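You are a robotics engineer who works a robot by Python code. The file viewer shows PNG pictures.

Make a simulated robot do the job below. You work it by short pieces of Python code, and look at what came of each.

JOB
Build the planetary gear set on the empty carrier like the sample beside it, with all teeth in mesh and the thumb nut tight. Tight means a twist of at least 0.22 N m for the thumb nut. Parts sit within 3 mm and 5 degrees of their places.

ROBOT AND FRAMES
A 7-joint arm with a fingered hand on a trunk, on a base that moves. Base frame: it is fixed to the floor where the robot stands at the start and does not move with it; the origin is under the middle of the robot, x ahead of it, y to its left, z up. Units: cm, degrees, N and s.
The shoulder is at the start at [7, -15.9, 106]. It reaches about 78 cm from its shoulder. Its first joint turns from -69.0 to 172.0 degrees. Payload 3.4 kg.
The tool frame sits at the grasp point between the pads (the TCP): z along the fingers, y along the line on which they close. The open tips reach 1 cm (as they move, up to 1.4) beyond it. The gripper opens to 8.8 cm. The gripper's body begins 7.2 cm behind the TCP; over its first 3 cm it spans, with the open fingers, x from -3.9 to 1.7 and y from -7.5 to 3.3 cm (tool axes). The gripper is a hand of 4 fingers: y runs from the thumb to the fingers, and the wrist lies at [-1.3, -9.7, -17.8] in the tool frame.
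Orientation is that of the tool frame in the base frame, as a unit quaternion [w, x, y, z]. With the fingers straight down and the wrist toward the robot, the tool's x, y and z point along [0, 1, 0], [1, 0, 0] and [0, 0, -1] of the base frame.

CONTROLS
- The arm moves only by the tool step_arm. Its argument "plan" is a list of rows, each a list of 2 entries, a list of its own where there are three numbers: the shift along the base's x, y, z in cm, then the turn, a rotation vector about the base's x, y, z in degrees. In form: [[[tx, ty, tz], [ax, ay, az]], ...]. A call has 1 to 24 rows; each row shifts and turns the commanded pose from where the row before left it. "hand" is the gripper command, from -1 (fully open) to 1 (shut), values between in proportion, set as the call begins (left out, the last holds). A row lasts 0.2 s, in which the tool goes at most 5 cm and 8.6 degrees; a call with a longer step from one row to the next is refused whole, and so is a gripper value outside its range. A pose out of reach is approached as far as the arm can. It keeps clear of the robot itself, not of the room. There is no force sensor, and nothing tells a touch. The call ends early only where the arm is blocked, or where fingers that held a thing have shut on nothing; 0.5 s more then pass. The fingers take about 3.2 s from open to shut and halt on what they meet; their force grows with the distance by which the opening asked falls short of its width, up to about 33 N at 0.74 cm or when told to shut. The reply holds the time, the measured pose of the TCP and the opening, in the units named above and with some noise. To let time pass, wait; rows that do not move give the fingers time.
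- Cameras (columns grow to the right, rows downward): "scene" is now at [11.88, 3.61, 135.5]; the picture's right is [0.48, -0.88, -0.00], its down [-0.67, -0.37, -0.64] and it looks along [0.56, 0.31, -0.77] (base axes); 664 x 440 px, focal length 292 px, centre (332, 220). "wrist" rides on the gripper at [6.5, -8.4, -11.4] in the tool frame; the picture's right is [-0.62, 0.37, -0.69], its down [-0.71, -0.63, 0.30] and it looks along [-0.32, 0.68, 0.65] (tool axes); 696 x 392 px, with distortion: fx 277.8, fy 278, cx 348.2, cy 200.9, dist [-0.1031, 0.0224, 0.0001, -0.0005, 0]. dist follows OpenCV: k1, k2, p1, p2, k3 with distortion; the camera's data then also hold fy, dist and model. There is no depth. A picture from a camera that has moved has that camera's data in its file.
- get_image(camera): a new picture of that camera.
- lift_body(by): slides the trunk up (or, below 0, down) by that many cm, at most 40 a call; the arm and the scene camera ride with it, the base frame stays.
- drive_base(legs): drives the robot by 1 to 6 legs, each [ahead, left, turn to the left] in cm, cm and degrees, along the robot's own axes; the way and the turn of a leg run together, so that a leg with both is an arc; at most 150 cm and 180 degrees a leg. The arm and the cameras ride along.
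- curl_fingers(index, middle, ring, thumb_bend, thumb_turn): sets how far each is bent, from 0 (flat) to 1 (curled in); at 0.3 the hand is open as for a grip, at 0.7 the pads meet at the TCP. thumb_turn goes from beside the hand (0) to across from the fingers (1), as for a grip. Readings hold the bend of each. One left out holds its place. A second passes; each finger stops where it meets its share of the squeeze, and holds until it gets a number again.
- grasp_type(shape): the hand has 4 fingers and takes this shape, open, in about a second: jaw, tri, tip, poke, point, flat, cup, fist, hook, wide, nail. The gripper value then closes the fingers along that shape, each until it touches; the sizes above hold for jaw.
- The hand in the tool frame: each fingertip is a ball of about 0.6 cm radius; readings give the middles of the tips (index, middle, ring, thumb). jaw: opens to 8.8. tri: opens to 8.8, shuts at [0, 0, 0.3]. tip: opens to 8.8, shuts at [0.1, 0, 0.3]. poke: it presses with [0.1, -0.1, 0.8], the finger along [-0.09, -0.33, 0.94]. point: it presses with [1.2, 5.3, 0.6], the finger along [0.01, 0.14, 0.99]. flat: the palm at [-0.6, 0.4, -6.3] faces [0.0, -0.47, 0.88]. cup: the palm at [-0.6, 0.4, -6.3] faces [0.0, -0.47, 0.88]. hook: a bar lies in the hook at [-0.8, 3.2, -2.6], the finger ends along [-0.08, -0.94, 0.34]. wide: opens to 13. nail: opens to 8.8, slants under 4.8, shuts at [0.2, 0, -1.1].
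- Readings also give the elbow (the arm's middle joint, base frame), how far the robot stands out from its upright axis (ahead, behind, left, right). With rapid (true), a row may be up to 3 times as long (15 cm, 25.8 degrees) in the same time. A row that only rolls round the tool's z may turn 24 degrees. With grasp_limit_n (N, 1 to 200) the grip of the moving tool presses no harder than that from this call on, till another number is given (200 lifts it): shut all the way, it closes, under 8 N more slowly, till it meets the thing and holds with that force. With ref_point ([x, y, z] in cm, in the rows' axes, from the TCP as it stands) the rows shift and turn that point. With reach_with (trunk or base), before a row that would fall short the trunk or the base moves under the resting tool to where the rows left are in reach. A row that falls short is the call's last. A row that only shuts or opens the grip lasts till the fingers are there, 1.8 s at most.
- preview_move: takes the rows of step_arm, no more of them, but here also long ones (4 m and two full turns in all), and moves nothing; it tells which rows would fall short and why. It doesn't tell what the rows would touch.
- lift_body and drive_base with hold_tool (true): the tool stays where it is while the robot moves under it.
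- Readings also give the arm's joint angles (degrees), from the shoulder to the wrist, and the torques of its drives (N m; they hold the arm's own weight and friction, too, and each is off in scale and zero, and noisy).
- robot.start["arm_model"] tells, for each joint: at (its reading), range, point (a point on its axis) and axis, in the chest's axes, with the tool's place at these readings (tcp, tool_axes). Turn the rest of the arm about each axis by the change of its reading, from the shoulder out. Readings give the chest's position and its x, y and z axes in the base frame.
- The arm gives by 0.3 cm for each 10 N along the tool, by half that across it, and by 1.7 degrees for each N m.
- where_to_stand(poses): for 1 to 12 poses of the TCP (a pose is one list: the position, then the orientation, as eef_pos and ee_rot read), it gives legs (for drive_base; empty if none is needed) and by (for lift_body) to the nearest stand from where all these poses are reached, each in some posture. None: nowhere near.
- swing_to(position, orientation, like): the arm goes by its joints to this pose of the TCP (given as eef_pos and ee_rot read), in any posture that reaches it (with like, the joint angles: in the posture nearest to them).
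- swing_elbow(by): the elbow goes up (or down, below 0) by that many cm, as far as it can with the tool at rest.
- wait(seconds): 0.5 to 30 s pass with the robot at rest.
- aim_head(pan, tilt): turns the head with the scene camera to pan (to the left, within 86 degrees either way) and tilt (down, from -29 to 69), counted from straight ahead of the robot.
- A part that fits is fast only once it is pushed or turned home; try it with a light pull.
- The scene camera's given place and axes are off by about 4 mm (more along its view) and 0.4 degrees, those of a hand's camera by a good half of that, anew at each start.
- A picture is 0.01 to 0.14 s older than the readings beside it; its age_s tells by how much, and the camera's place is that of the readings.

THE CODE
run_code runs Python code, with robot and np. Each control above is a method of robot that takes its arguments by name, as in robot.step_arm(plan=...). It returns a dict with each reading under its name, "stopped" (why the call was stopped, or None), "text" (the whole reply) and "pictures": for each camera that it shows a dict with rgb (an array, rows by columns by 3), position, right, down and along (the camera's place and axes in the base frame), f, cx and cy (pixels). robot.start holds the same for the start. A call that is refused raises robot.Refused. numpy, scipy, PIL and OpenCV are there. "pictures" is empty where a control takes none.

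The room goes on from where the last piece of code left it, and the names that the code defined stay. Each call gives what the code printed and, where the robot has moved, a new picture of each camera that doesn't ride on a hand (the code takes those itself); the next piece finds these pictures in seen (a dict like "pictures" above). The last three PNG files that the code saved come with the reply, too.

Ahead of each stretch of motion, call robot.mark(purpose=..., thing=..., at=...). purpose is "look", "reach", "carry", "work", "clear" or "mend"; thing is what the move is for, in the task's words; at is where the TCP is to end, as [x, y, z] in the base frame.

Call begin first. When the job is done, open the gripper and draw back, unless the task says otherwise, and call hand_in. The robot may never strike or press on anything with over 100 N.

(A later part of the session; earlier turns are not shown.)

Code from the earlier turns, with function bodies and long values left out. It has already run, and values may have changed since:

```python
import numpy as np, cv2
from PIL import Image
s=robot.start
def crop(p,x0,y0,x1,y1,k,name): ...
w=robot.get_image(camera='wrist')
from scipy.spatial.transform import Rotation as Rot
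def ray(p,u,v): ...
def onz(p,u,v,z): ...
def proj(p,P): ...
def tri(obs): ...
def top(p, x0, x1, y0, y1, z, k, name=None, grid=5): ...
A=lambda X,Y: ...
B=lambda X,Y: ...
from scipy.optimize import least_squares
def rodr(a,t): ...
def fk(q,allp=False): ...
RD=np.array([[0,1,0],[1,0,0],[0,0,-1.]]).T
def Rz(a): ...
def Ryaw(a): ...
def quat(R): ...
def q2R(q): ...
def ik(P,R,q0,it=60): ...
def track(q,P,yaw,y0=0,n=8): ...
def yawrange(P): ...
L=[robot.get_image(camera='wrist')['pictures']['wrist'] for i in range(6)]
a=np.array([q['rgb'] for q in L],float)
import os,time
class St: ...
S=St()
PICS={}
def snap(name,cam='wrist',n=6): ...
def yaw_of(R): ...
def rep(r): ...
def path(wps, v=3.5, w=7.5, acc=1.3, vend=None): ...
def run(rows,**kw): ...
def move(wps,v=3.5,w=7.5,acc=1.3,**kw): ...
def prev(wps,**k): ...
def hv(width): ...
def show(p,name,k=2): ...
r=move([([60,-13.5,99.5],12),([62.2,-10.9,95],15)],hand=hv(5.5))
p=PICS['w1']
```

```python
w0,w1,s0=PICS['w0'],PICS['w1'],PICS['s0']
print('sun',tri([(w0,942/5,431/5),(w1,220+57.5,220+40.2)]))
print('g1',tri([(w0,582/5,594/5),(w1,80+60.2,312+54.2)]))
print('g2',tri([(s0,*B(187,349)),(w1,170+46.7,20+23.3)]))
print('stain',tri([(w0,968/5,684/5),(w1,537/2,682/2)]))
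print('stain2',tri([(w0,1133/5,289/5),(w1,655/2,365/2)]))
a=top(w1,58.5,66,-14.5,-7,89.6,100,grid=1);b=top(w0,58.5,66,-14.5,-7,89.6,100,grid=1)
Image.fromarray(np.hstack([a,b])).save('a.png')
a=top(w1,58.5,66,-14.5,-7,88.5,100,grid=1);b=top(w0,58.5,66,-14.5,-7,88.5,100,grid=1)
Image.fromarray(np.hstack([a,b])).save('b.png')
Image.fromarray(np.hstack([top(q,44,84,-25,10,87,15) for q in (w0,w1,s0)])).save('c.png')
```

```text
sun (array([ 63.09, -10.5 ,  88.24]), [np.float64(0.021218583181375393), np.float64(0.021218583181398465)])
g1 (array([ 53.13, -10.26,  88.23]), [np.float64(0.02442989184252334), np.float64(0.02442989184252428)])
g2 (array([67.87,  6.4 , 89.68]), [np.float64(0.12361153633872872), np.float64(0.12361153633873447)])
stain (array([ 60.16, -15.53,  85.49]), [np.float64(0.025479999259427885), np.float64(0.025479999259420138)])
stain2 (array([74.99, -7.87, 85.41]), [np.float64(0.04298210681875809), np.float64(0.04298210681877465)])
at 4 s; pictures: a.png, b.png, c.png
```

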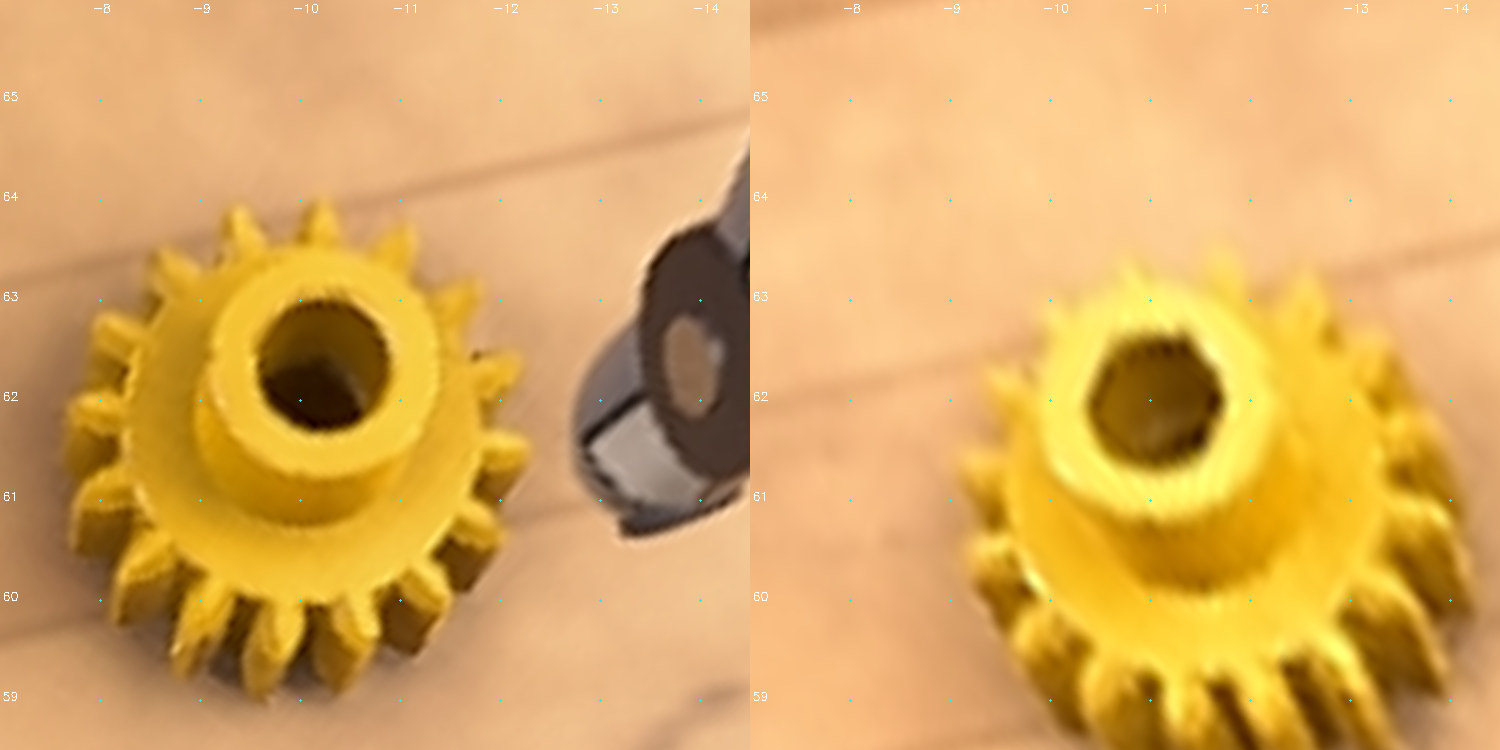

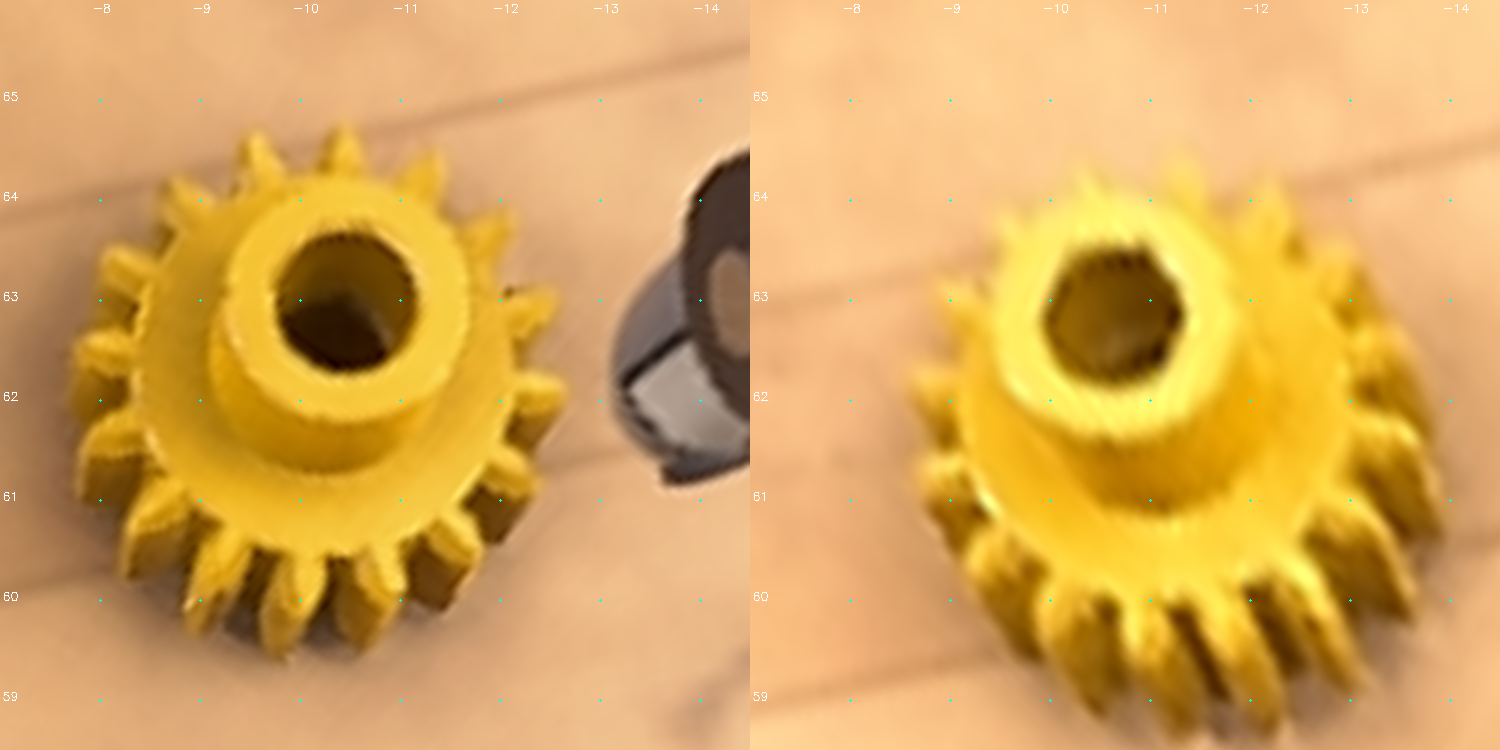

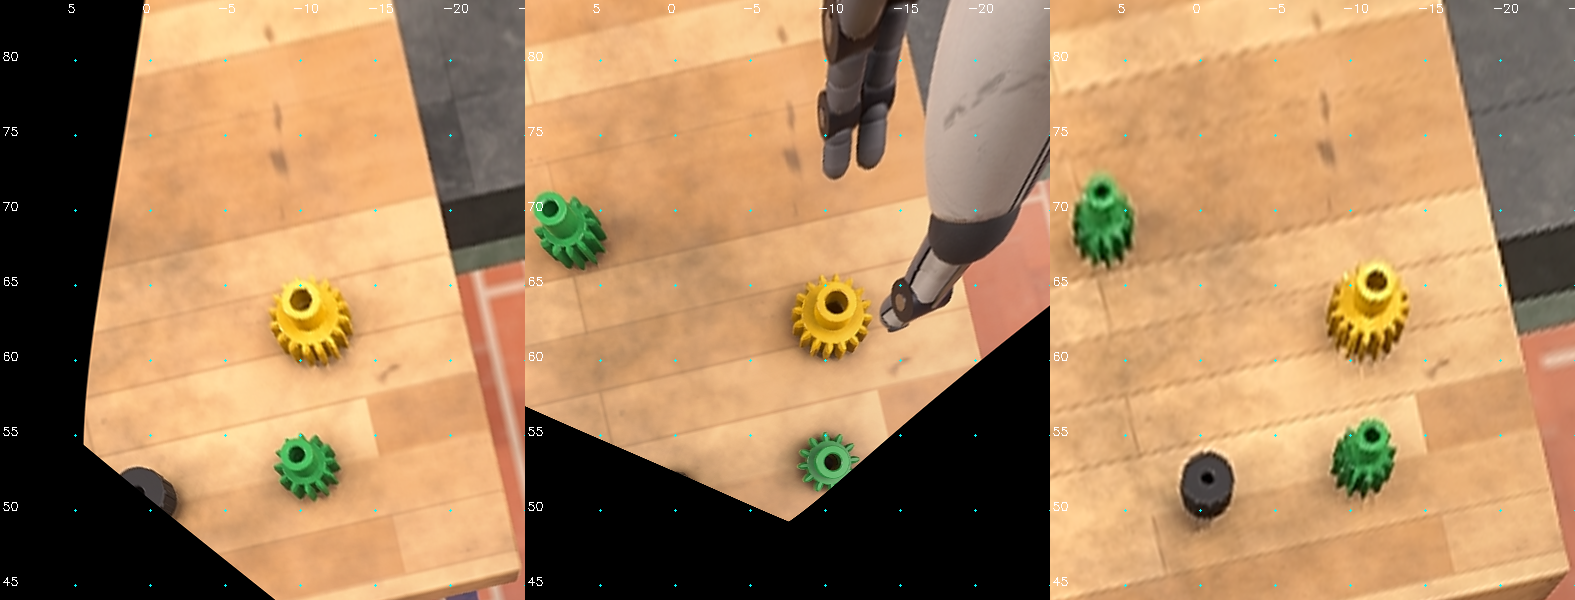

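```python
CAL={'wrist':np.zeros(6),'scene':np.zeros(6)};ZT=85.5
def cor(p,d=None,e=None):
    d=CAL[p['cam']] if d is None else d
    C=np.stack([p['right'],p['down'],p['along']],1);U,_,V=np.linalg.svd(C);C=U@V
    q=dict(p);q['position']=p['position']+C@d[:3];C=C@Rot.from_rotvec(d[3:],degrees=True).as_matrix()
    if e is not None:
        q['position']=q['position']+e[:3];C=Rot.from_rotvec(e[3:],degrees=True).as_matrix()@C
    q['right'],q['down'],q['along']=C.T;return q
def nrm(p,uv):
    uv=np.atleast_2d(np.array(uv,float))
    if 'dist' in p:
        K=np.array([[p['f'],0,p['cx']],[0,p['fy'],p['cy']],[0,0,1]])
        return cv2.undistortPointsIter(uv[:,None].copy(),K,np.array(p['dist']),None,None,(3,50,1e-9))[:,0]
    return (uv-[p['cx'],p['cy']])/p['f']
def nz(p,xy,z):
    d=p['along']+xy[:,:1]*p['right']+xy[:,1:]*p['down'];return p['position']+d*((z-p['position'][2])/d[:,2])[:,None]
NB=np.array([.975,.222]);LB=np.array([-.222,.975])
GX0,GX1,GY0,GY1,GK=20,108,-26,100,6
def tv(p):
    H=int((GX1-GX0)*GK);W=int((GY1-GY0)*GK)
    XX,YY=np.meshgrid(GX1-(np.arange(H)+.5)/GK,GY1-(np.arange(W)+.5)/GK,indexing='ij')
    P=np.stack([XX.ravel(),YY.ravel(),np.full(XX.size,ZT)],1);D=P-p['position'];dist=np.linalg.norm(D,axis=1)
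    uv=proj(p,P).reshape(H,W,2).astype(np.float32)-.5
    ok=((D@p['along'])/dist>.5)&(-D[:,2]/dist>.42)
    im=cv2.remap(cv2.GaussianBlur(p['rgb'].astype(np.float32),(0,0),.7),uv[...,0],uv[...,1],cv2.INTER_LINEAR)
    n=XX*NB[0]+YY*NB[1];l=XX*LB[0]+YY*LB[1]
    m=ok.reshape(H,W)&(uv[...,0]>2)&(uv[...,1]>2)&(uv[...,0]<p['rgb'].shape[1]-3)&(uv[...,1]<p['rgb'].shape[0]-3)&(n>41.5)&(n<100)&(l>-33)&(l<80)
    r,g,b=im[...,0]+1,im[...,1]+1,im[...,2]+1
    m&=(g/r>.62)&(g/r<.9)&(b/g>.55)&(b/g<.86)&(r>130)
    m=cv2.erode(m.astype(np.uint8),np.ones((7,7))).astype(np.float32)
    G=np.log(g);f=lambda s:cv2.GaussianBlur(G*m,(0,0),s)/(cv2.GaussianBlur(m,(0,0),s)+1e-6)
    return ((f(1.3)-f(5))*m).astype(np.float32),m
def pairmatch(pa,pb,ta,tb,h=12,sr=9):
    (a,ma),(b,mb)=ta,tb;out=[]
    ok=cv2.blur(ma*mb,(2*h+3,2*h+3))>.99
    for i in range(h+sr,a.shape[0]-h-sr,h):
        for j in range(h+sr,a.shape[1]-h-sr,h):
            if not ok[i,j]:continue
            t=a[i-h:i+h,j-h:j+h]
            c=cv2.matchTemplate(b[i-h-sr:i+h+sr,j-h-sr:j+h+sr],t,cv2.TM_CCOEFF_NORMED)
            y,x=np.unravel_index(c.argmax(),c.shape)
            if c[y,x]<.85 or min(x,y)<1 or max(x,y)>=2*sr:continue
            g=np.array([c[y+1,x]-c[y-1,x],c[y,x+1]-c[y,x-1]])/2
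            hxy=(c[y+1,x+1]+c[y-1,x-1]-c[y+1,x-1]-c[y-1,x+1])/4
            Hs=-np.array([[c[y+1,x]+c[y-1,x]-2*c[y,x],hxy],[hxy,c[y,x+1]+c[y,x-1]-2*c[y,x]]],float)
            ev=np.linalg.eigvalsh(Hs)
            if ev[0]<.006:continue
            d=np.linalg.solve(Hs,g)
            if np.abs(d).max()>1.2:continue
            d+=[y-sr,x-sr]
            Pa=[GX1-i/GK,GY1-j/GK,ZT];Pb=[GX1-(i+d[0])/GK,GY1-(j+d[1])/GK,ZT]
            out.append((nrm(pa,proj(pa,Pa))[0],nrm(pb,proj(pb,Pb))[0],np.linalg.cholesky(Hs/.1*.06/(1.03-c[y,x])).T))
    return [np.array(x) for x in zip(*out)] if len(out)>=3 else None
ERR={};MT={}
def C(n): return cor(PICS[n],None,ERR.get(n))
def addm(names,others):
    T={n:tv(C(n)) for n in set(names)|set(others)}
    for a in names:
        for b in others:
            if a==b or ((b,a) in MT and b in names):continue
            m=pairmatch(C(a),C(b),T[a],T[b])
            MT.pop((b,a),None)
            if m: MT[a,b]=m
def ba(names):
    global ZT
    def un(x): return {'wrist':x[:6],'scene':x[6:12]},x[12],{n:x[13+6*i:19+6*i] for i,n in enumerate(names)}
    def res(x,v=False):
        cal,z,er=un(x);cs={n:cor(PICS[n],cal[PICS[n]['cam']],er[n]) for n in names};R=[]
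        for (a,b),(xa,xb,L) in MT.items():
            if a in cs and b in cs:
                e=np.einsum('nij,nj->ni',L,(nz(cs[a],xa,z)-nz(cs[b],xb,z))[:,:2]).ravel()/.04
                if v:print(a,b,len(xa),'%.2f'%np.median(abs(e)),end='; ')
                R.append(e/(1+e*e/4)**.35)
        R+=[x[:6]/[.2,.2,.3,.25,.25,.25],x[6:12]/[.4,.4,.6,.4,.4,.4]]+[er[n]/[.03,.03,.03,.06,.06,.06] for n in names]
        return np.concatenate(R)
    x=np.r_[CAL['wrist'],CAL['scene'],ZT,np.concatenate([ERR.get(n,np.zeros(6)) for n in names])]
    o=least_squares(res,x);cal,ZT,er=un(o.x);CAL.update(cal);ERR.update(er);res(o.x,True)
    sd=np.sqrt(np.diag(np.linalg.inv(o.jac.T@o.jac)));print('\n',CAL,ZT,'\nsd',sd[:13]);print(er)
N=['w0','w1','s0']
for it in range(2): MT.clear();addm(N,N);ba(N)
def overlay(p,Pl,box,k,name,cols=[(255,0,255),(0,255,255),(255,0,0),(0,0,255),(255,255,255)],rad=1):
    x0,y0,x1,y1=box;im=np.ascontiguousarray(cv2.resize(p['rgb'][y0:y1,x0:x1],None,fx=k,fy=k,interpolation=cv2.INTER_CUBIC))
    for i,P in enumerate(Pl):
        for u,v in proj(p,P): cv2.circle(im,(int((u-x0)*k),int((v-y0)*k)),rad,cols[i%len(cols)],-1)
    if name:Image.fromarray(im).save(name)
    return im
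def ball(p,c,r):
    d=c-p['position'];d/=np.linalg.norm(d);a=np.cross(d,[0,0,1]);a/=np.linalg.norm(a);b=np.cross(d,a);t=np.linspace(0,2*np.pi,30)[:,None]
    return c+r*(np.cos(t)*a+np.sin(t)*b)
def tipsw(p): r=p['r'];return np.array(r['eef_pos'])+np.array(r['fingertips'])@q2R(r['ee_rot']).T
p=C('w1');overlay(p,[ball(p,c,.6) for c in tipsw(p)],(260,170,400,340),5,'a.png')
p=C('s1');overlay(p,[ball(p,c,.6) for c in tipsw(p)],(500,160,580,240),10,'b.png')
```

```text
w0 w1 61 0.22; w0 s0 89 0.27; w1 s0 127 0.25; 
 {'wrist': array([-0.04, -0.01, -0.08,  0.03,  0.15,  0.04]), 'scene': array([-0.68,  0.01, -0.05, -0.07, -0.2 ,  0.09])} 85.68266160294174 
sd [0.18 0.17 0.25 0.12 0.07 0.12 0.15 0.18 0.21 0.08 0.12 0.14 0.25]
{'w0': array([ 0.02,  0.01,  0.01,  0.04, -0.02,  0.05]), 'w1': array([-0.01, -0.01, -0.01, -0.05, -0.  , -0.05]), 's0': array([-0.,  0.,  0.,  0.,  0.,  0.])}
w0 w1 63 0.24; w0 s0 99 0.25; w1 s0 135 0.27; 
 {'wrist': array([-0.04, -0.01, -0.09,  0.03,  0.17,  0.04]), 'scene': array([-0.66,  0.03, -0.04, -0.05, -0.2 ,  0.08])} 85.70246712352613 
sd [0.18 0.17 0.25 0.11 0.07 0.11 0.15 0.18 0.21 0.08 0.12 0.14 0.25]
{'w0': array([ 0.02,  0.01,  0.01,  0.04, -0.02,  0.05]), 'w1': array([-0.01, -0.01, -0.01, -0.05, -0.  , -0.06]), 's0': array([-0.,  0., -0.,  0.,  0.,  0.])}
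at 4 s; pictures: a.png, b.png
```

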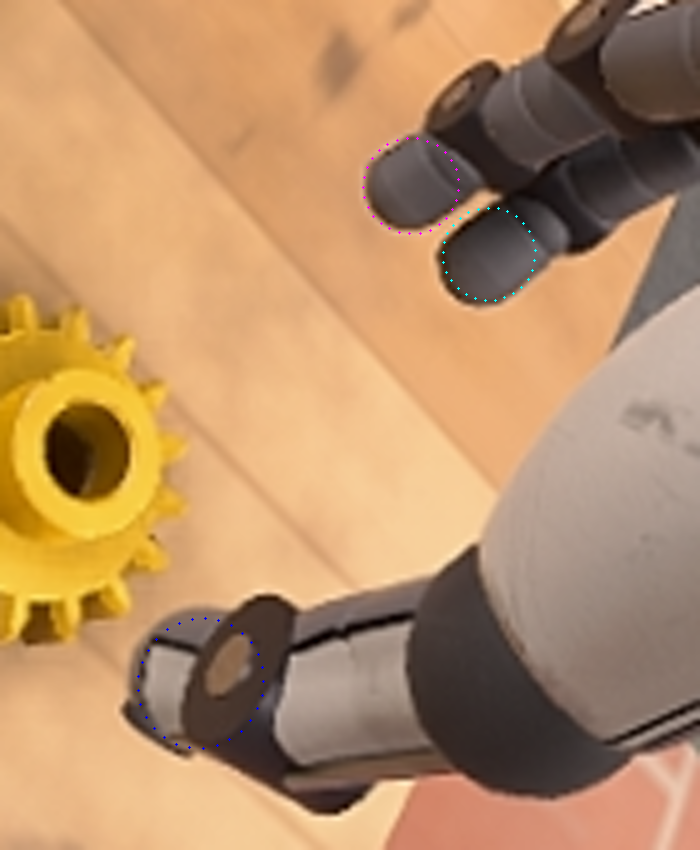

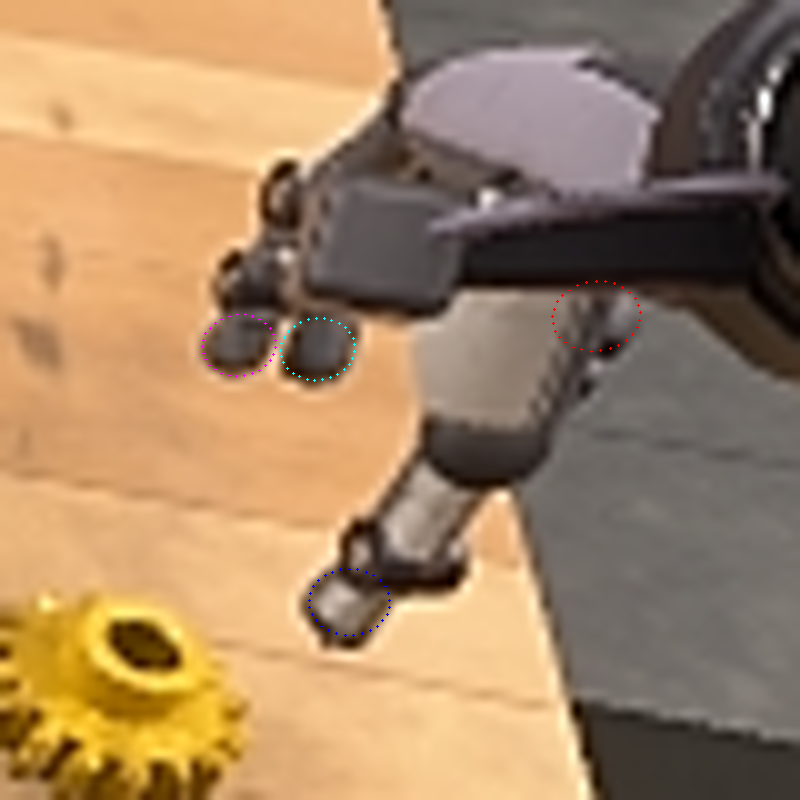

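```python
SUN=dict(N=16,rr=2.025,ra=2.7,hw=.21,H=1.6,rh=1.25,Ht=2.8,rb=.7,col='y')
PLA=dict(N=12,rr=1.425,ra=2.1,hw=.21,H=1.6,rh=1.05,Ht=2.8,rb=.55,col='g')
def cidx(rgb,col):
    r,g,b=[rgb[...,i].astype(float)+3 for i in range(3)]
    if col=='g': return np.clip(((g-r)/(g+r)-.03)/.16,0,1)
    if col=='y': return np.clip(((g-b)/(g+b)-.27)/.2,0,1)*(r>g*.95)
    if col=='r': return np.clip(((r-g)/(r+g)-.27)/.2,0,1)
def pose2R(x): return Rot.from_rotvec([x[3],x[4],0],degrees=True).as_matrix()@Rz(x[5])
def gear_sd(o,d,x,G):
    R=pose2R(x);o=R.T@(o-x[:3]);d=d@R;best=np.full(len(d),9.);pit=2*np.pi/G['N'];rp=G['N']*.15
    for z in np.r_[0,np.linspace(.3,G['H']-.3,9),G['H']]:
        P=o[:2]+d[:,:2]*((z-o[2])/d[:,2])[:,None];r=np.hypot(*P.T);a=(np.arctan2(P[:,1],P[:,0])+pit/2)%pit-pit/2
        end=z<.01 or z>G['H']-.01
        hw=G['hw']*np.interp(r,[G['rr'],rp-.1,rp,rp+.15,G['ra']],[.9,1.05,1,.75,.35])*(.45 if end else 1)
        best=np.minimum(best,np.minimum(r-G['rr'],np.maximum(abs(a)*r-hw,r-G['ra']+(.05 if end else 0))))
    for z in np.linspace(G['H'],G['Ht']-.03,6):
        P=o[:2]+d[:,:2]*((z-o[2])/d[:,2])[:,None];best=np.minimum(best,np.hypot(*P.T)-G['rh'])
    return best
def circ(x,r,z,n=48,a0=0,a1=360):
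    t=np.radians(np.linspace(a0,a1,n,endpoint=False));x=np.r_[x,np.zeros(6-len(x))]
    return x[:3]+np.stack([r*np.cos(t),r*np.sin(t),np.full(n,z)],1)@pose2R(x).T
def gwire(x,G):
    return [circ(x,G['rb'],G['Ht']),circ(x,G['rh'],G['Ht']),np.vstack([circ(x,r,G['H'],G['N']) for r in np.linspace(G['rr'],G['ra']-.05,6)]+[circ(x,G['rr'],G['H']),circ(x,G['rh'],G['H'])]),circ(x,G['ra']-.05,0,G['N'])]
def bbox(p,P,m=6):
    uv=proj(p,P);H,W=p['rgb'].shape[:2]
    return max(0,int(uv[:,0].min())-m),max(0,int(uv[:,1].min())-m),min(W,int(uv[:,0].max())+m),min(H,int(uv[:,1].max())+m)
def gdata(p,x,G,excl=None):
    b=bbox(p,np.vstack(gwire(x,G)),12);U,V=np.meshgrid(np.arange(b[0],b[2])+.5,np.arange(b[1],b[3])+.5);uv=np.stack([U.ravel(),V.ravel()],1)
    xy=nrm(p,uv);d=p['along']+xy[:,:1]*p['right']+xy[:,1:]*p['down'];m=cidx(p['rgb'][b[1]:b[3],b[0]:b[2]],G['col']).ravel()
    k=abs(gear_sd(p['position'],d,x,G))<.45
    if excl is not None:k&=~excl(uv,p['position'],d)
    return p['position'],d[k],m[k],np.linalg.norm(p['position']-x[:3])/p['f']
from scipy.ndimage import map_coordinates
def edgepts(p,P,Pn,sign,rng=3,ch=None,thr=4):
    # along the line P->Pn (outward), find the strongest step of the given sign
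    im=p['rgb'].astype(float)@[.3,.59,.11] if ch is None else ch
    a=proj(p,P);n=proj(p,Pn)-a;n/=np.linalg.norm(n,axis=1)[:,None];t=np.arange(-rng,rng+.01,.1)
    f=lambda t:map_coordinates(im,[a[:,1:]+n[:,1:]*t-.5,a[:,:1]+n[:,:1]*t-.5],order=3,mode='nearest')
    g=(f(t+.5)-f(t-.5));g=g*sign if sign else abs(g);i=g.argmax(1);ok=(g.max(1)>thr)&(i>0)&(i<len(t)-1)
    return (a+n*t[i][:,None])[ok]
def cres(p,xy,x,r,z):
    R=pose2R(x);o=R.T@(p['position']-x[:3]);d=(p['along']+xy[:,:1]*p['right']+xy[:,1:]*p['down'])@R
    return np.hypot(*(o[:2]+d[:,:2]*((z-o[2])/d[:,2])[:,None]).T)-r
def gfit(ps,x,G,free=(0,1,5),dims=(),excl=None,search=True,bore=True,prior=None,verb=True):
    x=np.array(x,float);G=dict(G);free=list(free)
    for it in range(3):
        D=[gdata(p,x,G,excl) for p in ps];sg=[1.,.45,.35][it]
        E=[nrm(p,edgepts(p,circ(x,G['rb'],G['Ht']),circ(x,G['rb']+.1,G['Ht']),1,thr=10)) for p in ps] if (it==2 and bore) else []
        def res(v):
            xx=x.copy();xx[free]=v[:len(free)];g=dict(G);g.update(zip(dd,v[len(free):]))
            R=[1/(1+np.exp(np.clip(gear_sd(o,d,xx,g)/px/sg,-30,30)))-m for o,d,m,px in D]
            R+=[cres(p,e,xx,g['rb'],g['Ht']-.04)/q[3]*1. for p,e,q in zip(ps,E,D)]
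            if prior is not None:R.append((xx-prior[0])/prior[1]*.3)
            return np.concatenate(R)
        dd=[] if it<2 else list(dims)
        if search and it<2:
            c=[];a0=x[5];As=a0+np.arange(-6,6)*30/G['N']
            for a in As:x[5]=a;c.append((res(x[free])**2).sum())
            x[5]=As[np.argmin(c)]
        o=least_squares(res,np.r_[x[free],[G[k] for k in dd]],loss='soft_l1',f_scale=.3,x_scale=np.r_[np.array([1,1,1,30,30,30])[free],np.ones(len(dd))],max_nfev=30)
        x[free]=o.x[:len(free)];G.update(zip(dd,o.x[len(free):]))
    if verb:print('fit',x,{k:round(G[k],3) for k in dims},'rms %.3f'%np.sqrt(np.mean(o.fun**2)))
    return x,G
def gshow(p,x,G,k=8,name=None):
    W=gwire(x,G);return overlay(p,W,bbox(p,np.vstack(W),10),k,name)
def hcat(L,name):
    H=max(a.shape[0] for a in L);Image.fromarray(np.hstack([np.pad(a,((0,H-a.shape[0]),(0,4),(0,0))) for a in L])).save(name)
al=('rr','ra','hw','H','rh','Ht','rb')
xs,G=gfit([C('w0'),C('w1')],[63,-10.5,ZT,0,0,0],SUN,free=(0,1,2,5),dims=('rr','ra','hw','H','Ht','rb'))
xg1,G1=gfit([C('w0'),C('w1')],[53.05,-10.3,ZT,0,0,0],PLA,free=(0,1,2,5),dims=al)
xg2,G2=gfit([C('w1')],np.r_[onz(C('w1'),216.7,43.3,ZT+2.8)[:2],ZT,0,0,0],PLA,free=(0,1,5),dims=al)
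hcat([gshow(C('w1'),xs,G),gshow(C('w1'),xg2,G2)],'a.png')
hcat([gshow(C('w1'),xg1,G1),gshow(C('w0'),xg1,G1)],'b.png')
```

```text
fit [ 63.01 -10.5   85.75   0.     0.    -5.88] {'rr': np.float64(2.138), 'ra': np.float64(2.649), 'hw': np.float64(0.304), 'H': np.float64(1.42), 'Ht': np.float64(2.697), 'rb': np.float64(0.719)} rms 0.121
fit [ 53.09 -10.27  86.04   0.     0.     6.96] {'rr': np.float64(1.476), 'ra': np.float64(2.003), 'hw': np.float64(0.224), 'H': np.float64(1.191), 'rh': np.float64(1.068), 'Ht': np.float64(2.431), 'rb': np.float64(0.529)} rms 0.125
fit [68.96  7.35 85.7   0.    0.   10.1 ] {'rr': np.float64(1.537), 'ra': np.float64(2.028), 'hw': np.float64(0.307), 'H': np.float64(1.356), 'rh': np.float64(1.028), 'Ht': np.float64(2.623), 'rb': np.float64(0.521)} rms 0.104
at 4 s; pictures: a.png, b.png
```

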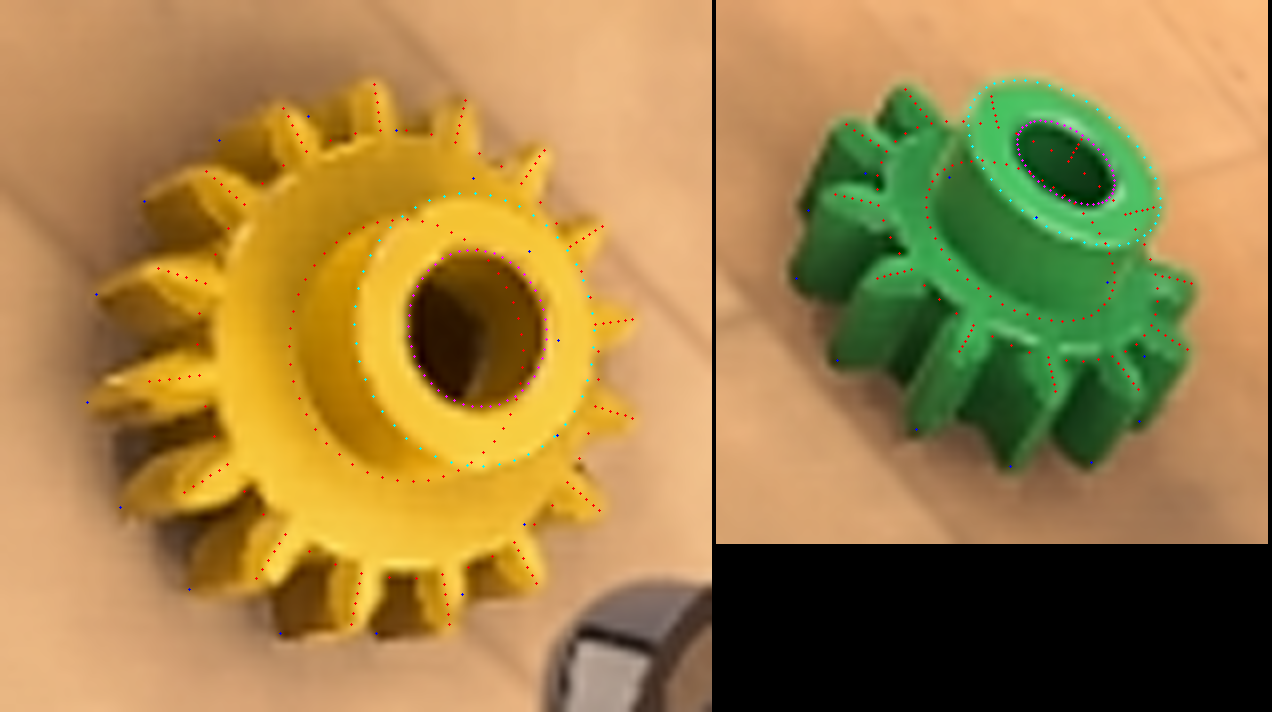

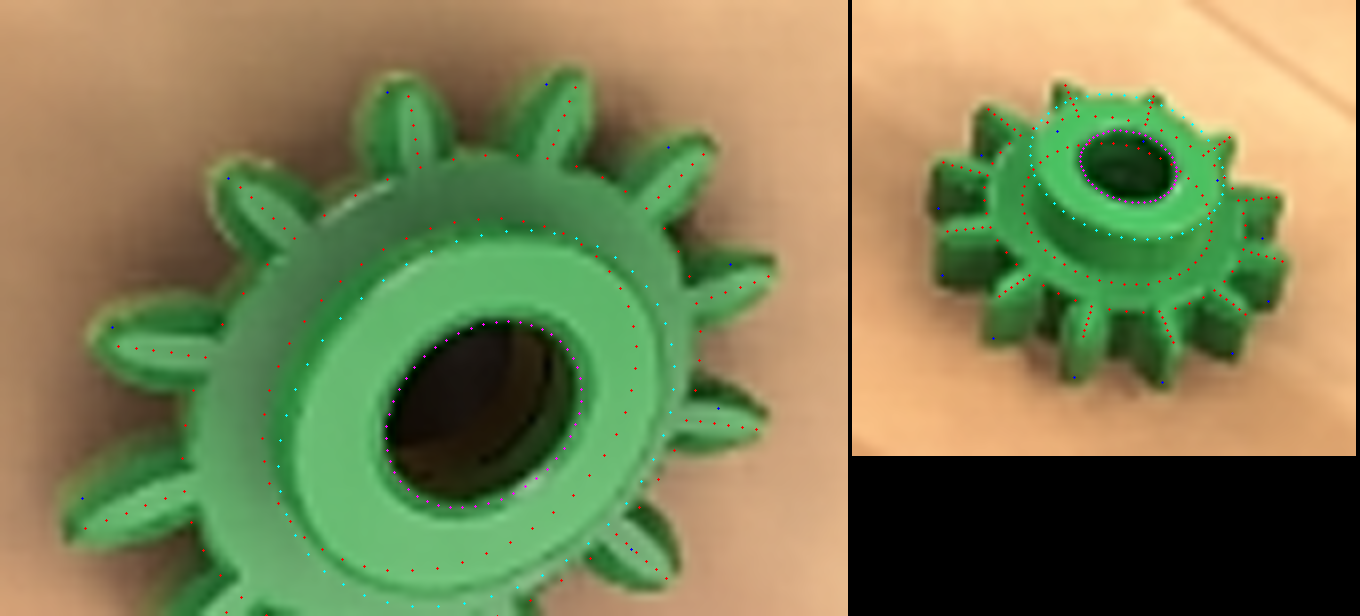

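```python
SUN.update(rr=2.1,ra=2.66,hw=.28,H=1.42,rh=1.22,Ht=2.68,rb=.72);PLA.update(rr=1.49,ra=2.04,hw=.26,H=1.42,rh=1.03,Ht=2.68,rb=.527)
def off(): return np.array(S.r['eef_pos'])-S.P
move([(np.array([63.02,-10.5,88.25])-off(),15)],v=2.2,acc=.9,hand=hv(4.0))
snap('w2')
run([[[0,0,0],[0,0,0]]],hand=1,grasp_limit_n=14)
snap('w3');snap('s3','scene')
hcat([overlay(C(n),[ball(C(n),c,.6) for c in tipsw(C(n))],(250,180,400,330),5,None) for n in('w2','w3')],'a.png')
crop(PICS['s3'],470,180,560,260,8,'b.png')
```

```text
t 6.0 stop None pos [62.93, -10.56, 88.41] err [-0.08  0.11  0.26] yaw 15.1 roterr [0.14 0.18 0.11] w 4.05
   q [131.9, -9.2, -7.4, 81.9, -125.1, 21.3, 123.6] tau [11.46, 1.23, -1.46, -3.54, 0.07, -0.17, -0.1] elbow [29.71, -11.71, 122.64] chest z 106.02
   tips [[0.69, 2.55, 0.31], [-0.84, 2.64, 0.35], [-2.06, -0.56, -4.58], [0.05, -2.65, 0.24]]
t 6.9 stop None pos [62.93, -10.55, 88.46] err [-0.08  0.12  0.31] yaw 15.1 roterr [0.14 0.18 0.11] w 3.62
   q [131.9, -9.2, -7.4, 81.9, -125.1, 21.4, 123.7] tau [10.9, 0.31, -1.37, -2.91, 0.06, 0.04, -0.16] elbow [29.71, -11.71, 122.64] chest z 106.02
   tips [[0.62, 2.17, 0.26], [-0.66, 2.49, 0.31], [-2.08, -0.61, -4.85], [-0.02, -2.32, 0.22]]
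at 7 s; pictures: scene, a.png, b.png
```

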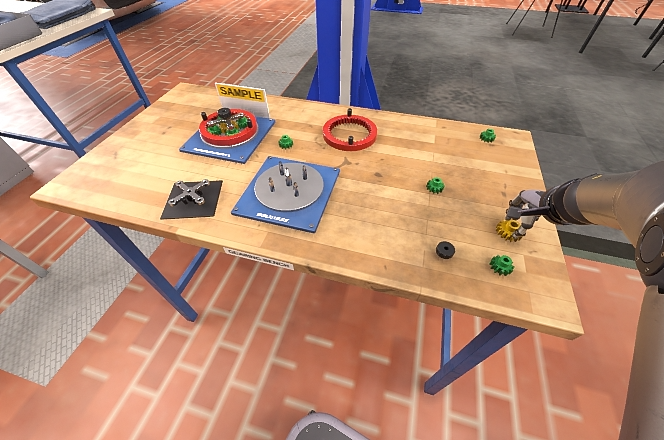

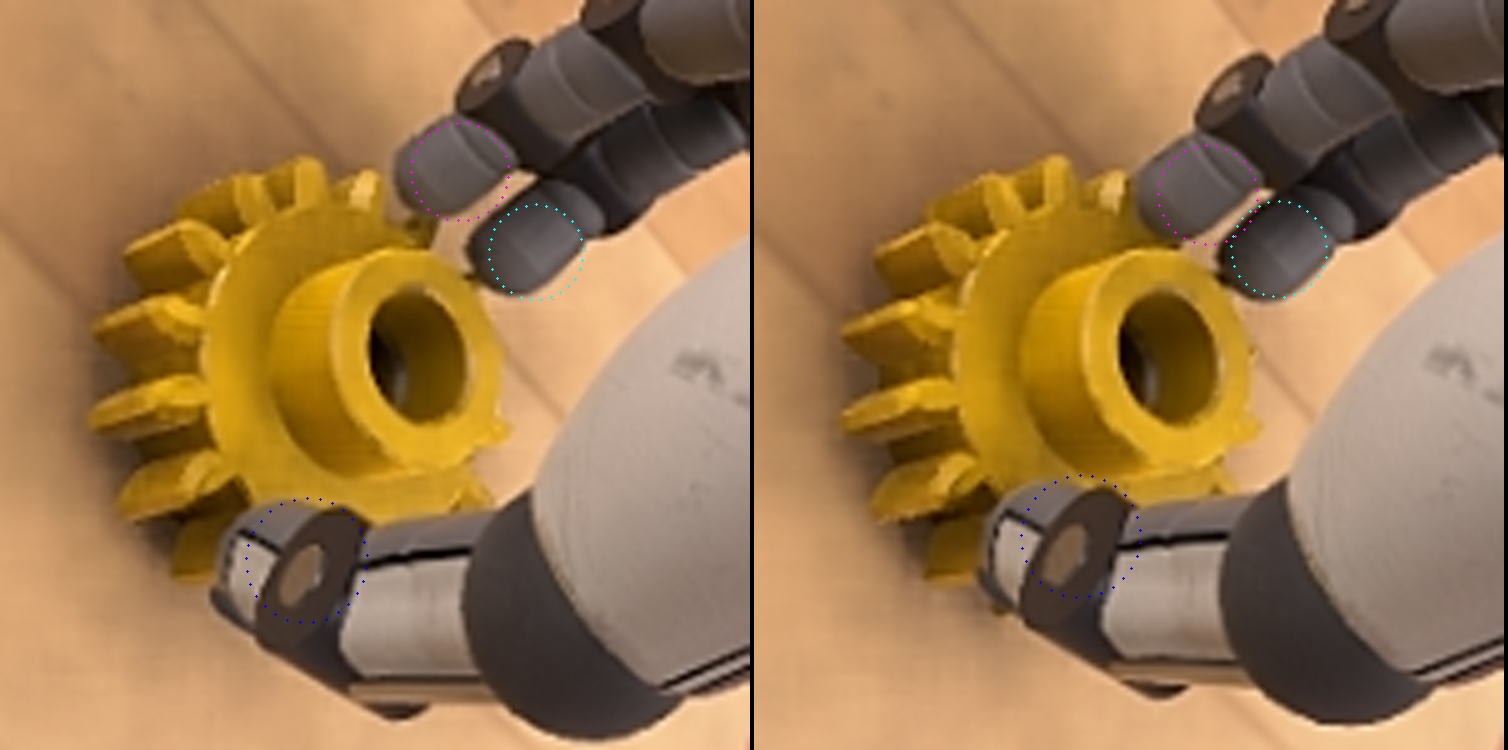

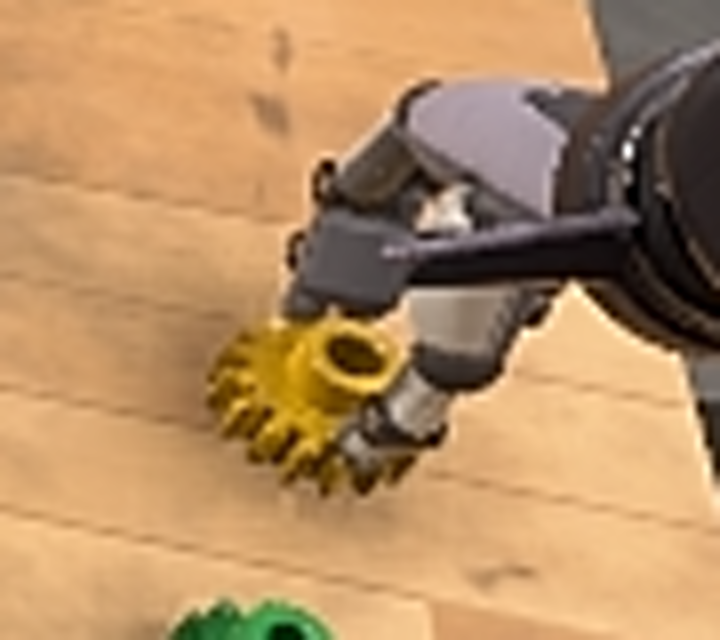

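```python
snap('w4')
def camM(p):
    Cm=np.stack([p['right'],p['down'],p['along']],1);U,_,V=np.linalg.svd(Cm);return U@V
for n in('w0','w1','w2','w3','w4'):
    p=PICS[n];r=p['r'];R=q2R(r['ee_rot']);print(n,p['position'],R.T@(p['position']-r['eef_pos']),Rot.from_matrix(R.T@camM(p)).as_rotvec(degrees=True),p['age_s'])
addm(['w2','w4'],['w0','w1','s0']);ba(['w0','w1','s0','w2','w4'])
hcat([gshow(C(n),xs,SUN,6) for n in('w2','w4')],'a.png')
print(S.r['text'])
```

```text
w0 [ 38.22 -22.77 120.19] [  6.45  -8.29 -11.4 ] [-44.97  43.6  128.48] 0.043
w1 [ 52.61  -6.73 106.55] [  6.39  -8.27 -11.4 ] [-44.8   43.81 128.39] 0.045
w2 [53.13 -6.46 99.74] [  6.55  -8.42 -11.29] [-45.01  43.72 128.44] 0.028
w3 [53.12 -6.45 99.79] [  6.55  -8.43 -11.29] [-45.06  43.76 128.48] 0.049
w4 [53.12 -6.45 99.79] [  6.55  -8.43 -11.29] [-45.06  43.76 128.48] 0.049
w0 w1 63 0.23; w0 s0 99 0.28; w1 s0 135 0.25; w2 w0 40 0.38; w2 w1 57 0.28; w2 s0 55 0.32; w4 w0 40 0.38; w4 w1 57 0.27; w4 s0 55 0.29; 
 {'wrist': array([-0.06,  0.03, -0.17,  0.13,  0.1 , -0.09]), 'scene': array([-0.61,  0.12, -0.11, -0.12, -0.3 , -0.02])} 85.79598667368913 
sd [0.17 0.17 0.23 0.11 0.06 0.1  0.14 0.17 0.2  0.07 0.11 0.13 0.23]
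{'w0': array([0.01, 0.02, 0.  , 0.07, 0.02, 0.07]), 'w1': array([-0.13,  0.02, -0.01, -0.01,  0.02, -0.05]), 's0': array([-0.,  0., -0.,  0.,  0.,  0.]), 'w2': array([ 0.06, -0.02,  0.01, -0.02, -0.03, -0.01]), 'w4': array([ 0.07, -0.01, -0.  , -0.03, -0.04, -0.01])}
time: 6.9
eef_pos: [62.93, -10.55, 88.46]
ee_rot: [-0.002, 0.608, 0.794, 0.0]
width: 3.62
shape: tri
bend: [0.56, 0.53, 0.96, 0.53, 1.0]
fingertips: [[0.62, 2.17, 0.26], [-0.66, 2.49, 0.31], [-2.08, -0.61, -4.85], [-0.02, -2.32, 0.22]]
joint angles: [131.9, -9.2, -7.4, 81.9, -125.1, 21.4, 123.7]
joint torques: [10.9, 0.31, -1.37, -2.91, 0.06, 0.04, -0.16]
elbow: [29.71, -11.71, 122.64]
joints allow a turn about the tool's z of: [10.0, -70.0]
trunk travel left (down, up): [-68.2, 15.8]
robot x, y, heading: [-0.05, 0.06, -0.1]
stands out: [68.7, 22.5, 22.6, 22.7]
chest position: [0.03, 0.05, 106.02]
chest axes: [[1.0, 0.0, -0.0004], [0.0, 1.0, 0.0007], [0.0004, -0.0007, 1.0]]
head pan, tilt: [28.6, 49.9]
at 7 s; pictures: a.png
```

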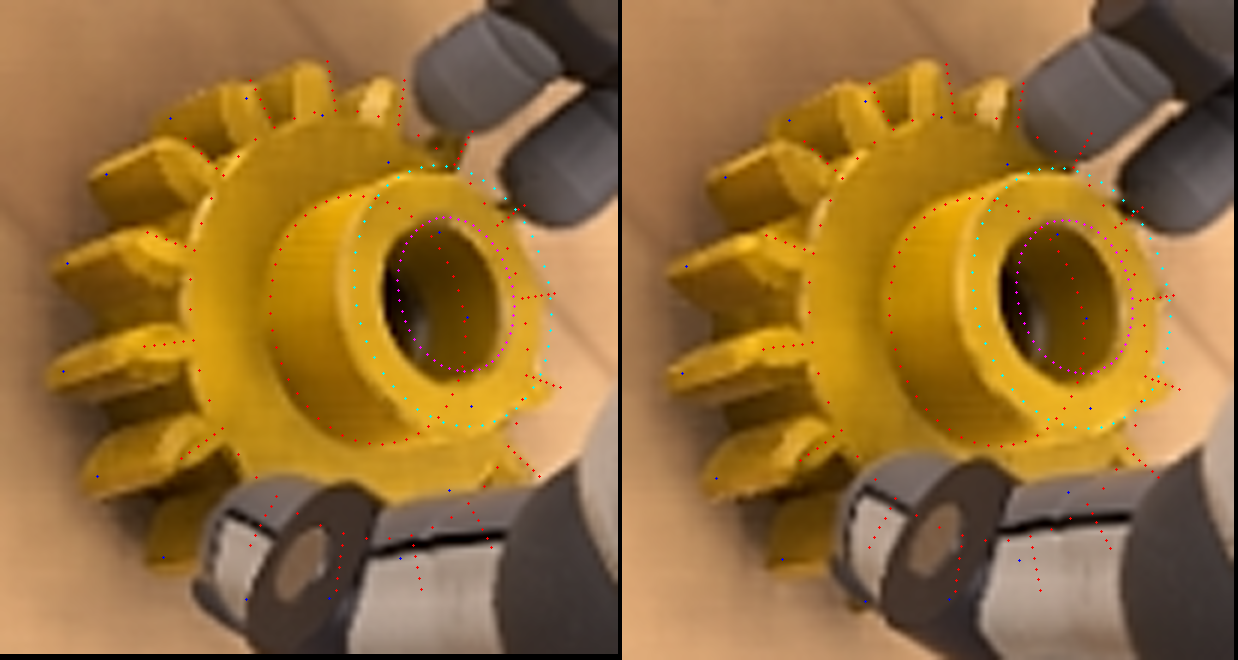

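```python
MP=np.array([6.48,-8.37,-11.38]);MR=Rot.from_rotvec([-44.95,43.72,128.44],degrees=True).as_matrix()
def seteef(p,wt=1.):
    if p['cam']!='wrist':return
    if 'orig' not in p:p['orig']=(p['position'].copy(),camM(p))
    r=p['r'];R=q2R(r['ee_rot']);Rc=p['orig'][1]@MR.T
    Rm=Rot.from_matrix([R,Rc]).mean([wt+1e-9,1-wt+1e-9]).as_matrix()
    Pm=wt*np.array(r['eef_pos'])+(1-wt)*(p['orig'][0]-Rc@MP)
    p['position']=Pm+Rm@MP;p['right'],p['down'],p['along']=(Rm@MR).T
for wt in(.5,1.):
    for n in PICS:seteef(PICS[n],wt)
    ERR.clear();ba(['w0','w1','s0','w2','w4'])
# circle fits on the hub's top, the hub's foot and the root circle
def cfit(ps,c,r,sign,a0=0,a1=360,fixr=False,rng=3,fixz=False,verb=True):
    v=np.r_[c,r]
    for it in range(3):
        E=[nrm(p,edgepts(p,circ(v[:3],v[3],0,60,a0,a1),circ(v[:3],v[3]+.1,0,60,a0,a1),sign,rng=rng if it==0 else 2)) for p in ps]
        o=least_squares(lambda u:np.concatenate([cres(p,e,np.r_[u[:3],0,0,0],u[3],0)/np.linalg.norm(p['position']-u[:3])*p['f'] for p,e in zip(ps,E)]+[[(u[3]-r)*(1e4 if fixr else .01),(u[2]-c[2])*(1e4 if fixz else .01)]]),v,loss='soft_l1',f_scale=.3);v=o.x
    if verb:print('circle',v,[len(e) for e in E],'med %.2f'%np.median(abs(o.fun)))
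    return v
ps=[C(n) for n in('w0','w1','w2','s0')]
v=cfit(ps,[63.01,-10.5,88.43],.72,1,rng=4)
hcat([overlay(p,[circ(v[:3],v[3],0),circ(v[:3],1.2,0),np.vstack([circ(v[:3],1.2,-1.0),circ(v[:3],2.025,-1.0)]),np.vstack([ball(p,c,.6) for c in tipsw(p)])],bbox(p,circ(v[:3],3,-1.5),10),7,None) for p in (C('w1'),C('w4'))],'a.png')
```

```text
w0 w1 63 0.22; w0 s0 99 0.27; w1 s0 135 0.26; w2 w0 40 0.37; w2 w1 57 0.30; w2 s0 55 0.32; w4 w0 40 0.36; w4 w1 57 0.27; w4 s0 55 0.27; 
 {'wrist': array([-0.09,  0.01, -0.25,  0.08,  0.13, -0.05]), 'scene': array([-0.7 ,  0.11, -0.1 , -0.1 , -0.25,  0.02])} 85.86618379090865 
sd [0.17 0.17 0.23 0.11 0.06 0.1  0.14 0.17 0.2  0.07 0.11 0.13 0.23]
{'w0': array([0.02, 0.02, 0.01, 0.05, 0.04, 0.03]), 'w1': array([-0.08, -0.01,  0.01,  0.01,  0.  , -0.01]), 's0': array([-0.,  0., -0.,  0.,  0.,  0.]), 'w2': array([ 0.03, -0.01, -0.01, -0.02, -0.02, -0.  ]), 'w4': array([ 0.03, -0.  , -0.01, -0.03, -0.04, -0.02])}
w0 w1 63 0.23; w0 s0 99 0.27; w1 s0 135 0.27; w2 w0 40 0.36; w2 w1 57 0.31; w2 s0 55 0.30; w4 w0 40 0.34; w4 w1 57 0.25; w4 s0 55 0.29; 
 {'wrist': array([-0.13, -0.02, -0.32,  0.04,  0.15, -0.  ]), 'scene': array([-0.78,  0.1 , -0.08, -0.07, -0.2 ,  0.06])} 85.92791832675418 
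sd [0.17 0.17 0.23 0.11 0.06 0.1  0.14 0.17 0.2  0.07 0.11 0.13 0.23]
{'w0': array([ 0.03,  0.02,  0.01,  0.03,  0.06, -0.  ]), 'w1': array([-0.03, -0.03,  0.04,  0.04, -0.02,  0.03]), 's0': array([-0.,  0., -0.,  0.,  0.,  0.]), 'w2': array([-0.  ,  0.  , -0.02, -0.03, -0.01,  0.01]), 'w4': array([ 0.  ,  0.  , -0.02, -0.03, -0.05, -0.03])}
circle [ 62.59 -10.36  88.65   0.72] [60, 60, 58, 60] med 0.11
at 7 s; pictures: a.png
```

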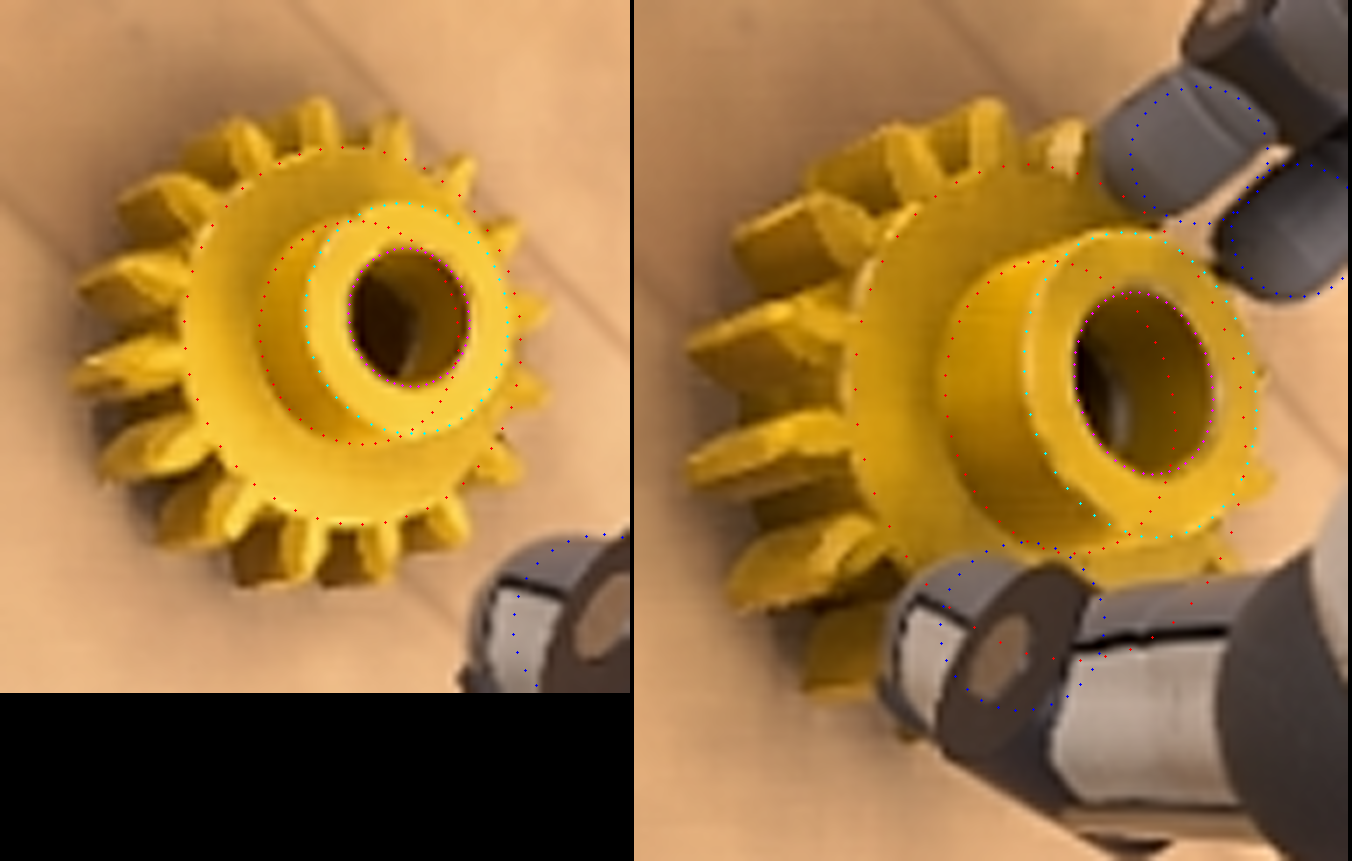

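```python
TIPOBS=[('w1',0,(260+412/5,170+184/5)),('w1',1,(260+486/5,170+258/5)),('w1',3,(260+196/5,170+679/5)),('s1',0,(524.0,194.5)),('s1',1,(531.7,195.2)),('s1',3,(534.5,220.6))]
STAND={}  # picture name -> stand id
SOFF={}
def ba(names,verb=True):
    global ZT
    st=sorted({PICS[n].get('stand',0) for n in names})[:-1]   # last stand is the reference
    k0=13+6*len(names)
    def un(x): return {'wrist':x[:6],'scene':x[6:12]},x[12],{n:x[13+6*i:19+6*i] for i,n in enumerate(names)},{t:x[k0+3*i:k0+3*i+3] for i,t in enumerate(st)}
    def tot(n,er,so):
        e=er[n].copy();t=PICS[n].get('stand',0)
        if t in so:
            d=PICS[n]['position']-[55,10,0];e[:3]+=np.r_[so[t][:2],0]+Rz(so[t][2])@d-d;e[5]+=so[t][2]
        return e
    def res(x,v=False):
        cal,z,er,so=un(x);cs={n:cor(PICS[n],cal[PICS[n]['cam']],tot(n,er,so)) for n in names};R=[]
        for (a,b),(xa,xb,L) in MT.items():
            if a in cs and b in cs:
                e=np.einsum('nij,nj->ni',L,(nz(cs[a],xa,z)-nz(cs[b],xb,z))[:,:2]).ravel()/.04
                if v:print(a,b,len(xa),'%.2f'%np.median(abs(e)),end='; ')
                R.append(e/(1+e*e/4)**.35)
        for n,i,uv in TIPOBS:
            p=cor(PICS[n],cal[PICS[n]['cam']]);c=tipsw(p)[i];R.append((proj(p,c)[0]-uv)*np.linalg.norm(c-p['position'])/p['f']/.12)
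        R+=[x[:6]/[.2,.2,.3,.25,.25,.25],x[6:12]/[.4,.4,.6,.4,.4,.4]]+[er[n]/([.04,.04,.04,.08,.08,.08] if PICS[n]['cam']=='wrist' else [.08,.08,.08,.12,.12,.12]) for n in names]+[so[t]/1. for t in st]
        return np.concatenate(R)
    x=np.r_[CAL['wrist'],CAL['scene'],ZT,np.zeros(6*len(names)),np.concatenate([np.zeros(0)]+[SOFF.get(t,np.zeros(3)) for t in st])]
    o=least_squares(res,x,max_nfev=12);cal,ZT,er,so=un(o.x);CAL.update(cal);SOFF.update(so);ERR.update({n:tot(n,er,so) for n in names})
    if verb:res(o.x,True)
    sd=np.sqrt(np.diag(np.linalg.inv(o.jac.T@o.jac)));print('\n',CAL,'ZT %.2f'%ZT,so,'\nsd',sd[:13])
    if verb:print(er)
_snap=snap
S.stand=0
def snap(name,cam='wrist',n=6):
    p=_snap(name,cam,n);seteef(p);p['stand']=S.stand;return p
addm(['s1'],['w0','w1','w2']);ba(['w0','w1','s0','s1','w2','w4'])
v=cfit([C(n) for n in('w0','w1','w2','s0')],[62.7,-10.5,88.6],.72,1,rng=4)
print(tipsw(PICS['w4']))
```

```text
w0 w1 63 0.22; w0 s0 99 0.27; w1 s0 135 0.26; w2 w0 40 0.38; w2 w1 57 0.30; w2 s0 55 0.30; w4 w0 40 0.34; w4 w1 57 0.27; w4 s0 55 0.28; s1 w0 85 0.28; s1 w1 128 0.29; s1 w2 55 0.29; 
 {'wrist': array([ 0.06, -0.04, -0.22,  0.05,  0.14,  0.  ]), 'scene': array([-0.63, -0.05, -0.1 , -0.1 , -0.23,  0.08])} ZT 86.00 {} 
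sd [0.06 0.06 0.19 0.09 0.06 0.09 0.13 0.11 0.15 0.08 0.09 0.12 0.16]
{'w0': array([0.05, 0.04, 0.02, 0.04, 0.08, 0.  ]), 'w1': array([-0.03, -0.04,  0.04,  0.05, -0.  ,  0.03]), 's0': array([-0.  , -0.01,  0.  , -0.  , -0.01, -0.  ]), 's1': array([-0.01,  0.02,  0.01, -0.01, -0.  , -0.03]), 'w2': array([-0.01, -0.  , -0.03, -0.03, -0.03,  0.01]), 'w4': array([-0.01,  0.01, -0.03, -0.04, -0.06, -0.05])}
circle [ 62.77 -10.46  88.71   0.72] [60, 60, 59, 60] med 0.11
[[ 64.86  -9.38  88.2 ]
 [ 65.5  -10.54  88.14]
 [ 62.9  -12.73  93.3 ]
 [ 60.69 -11.17  88.25]]
at 7 s; pictures: none, as the robot has not moved
```

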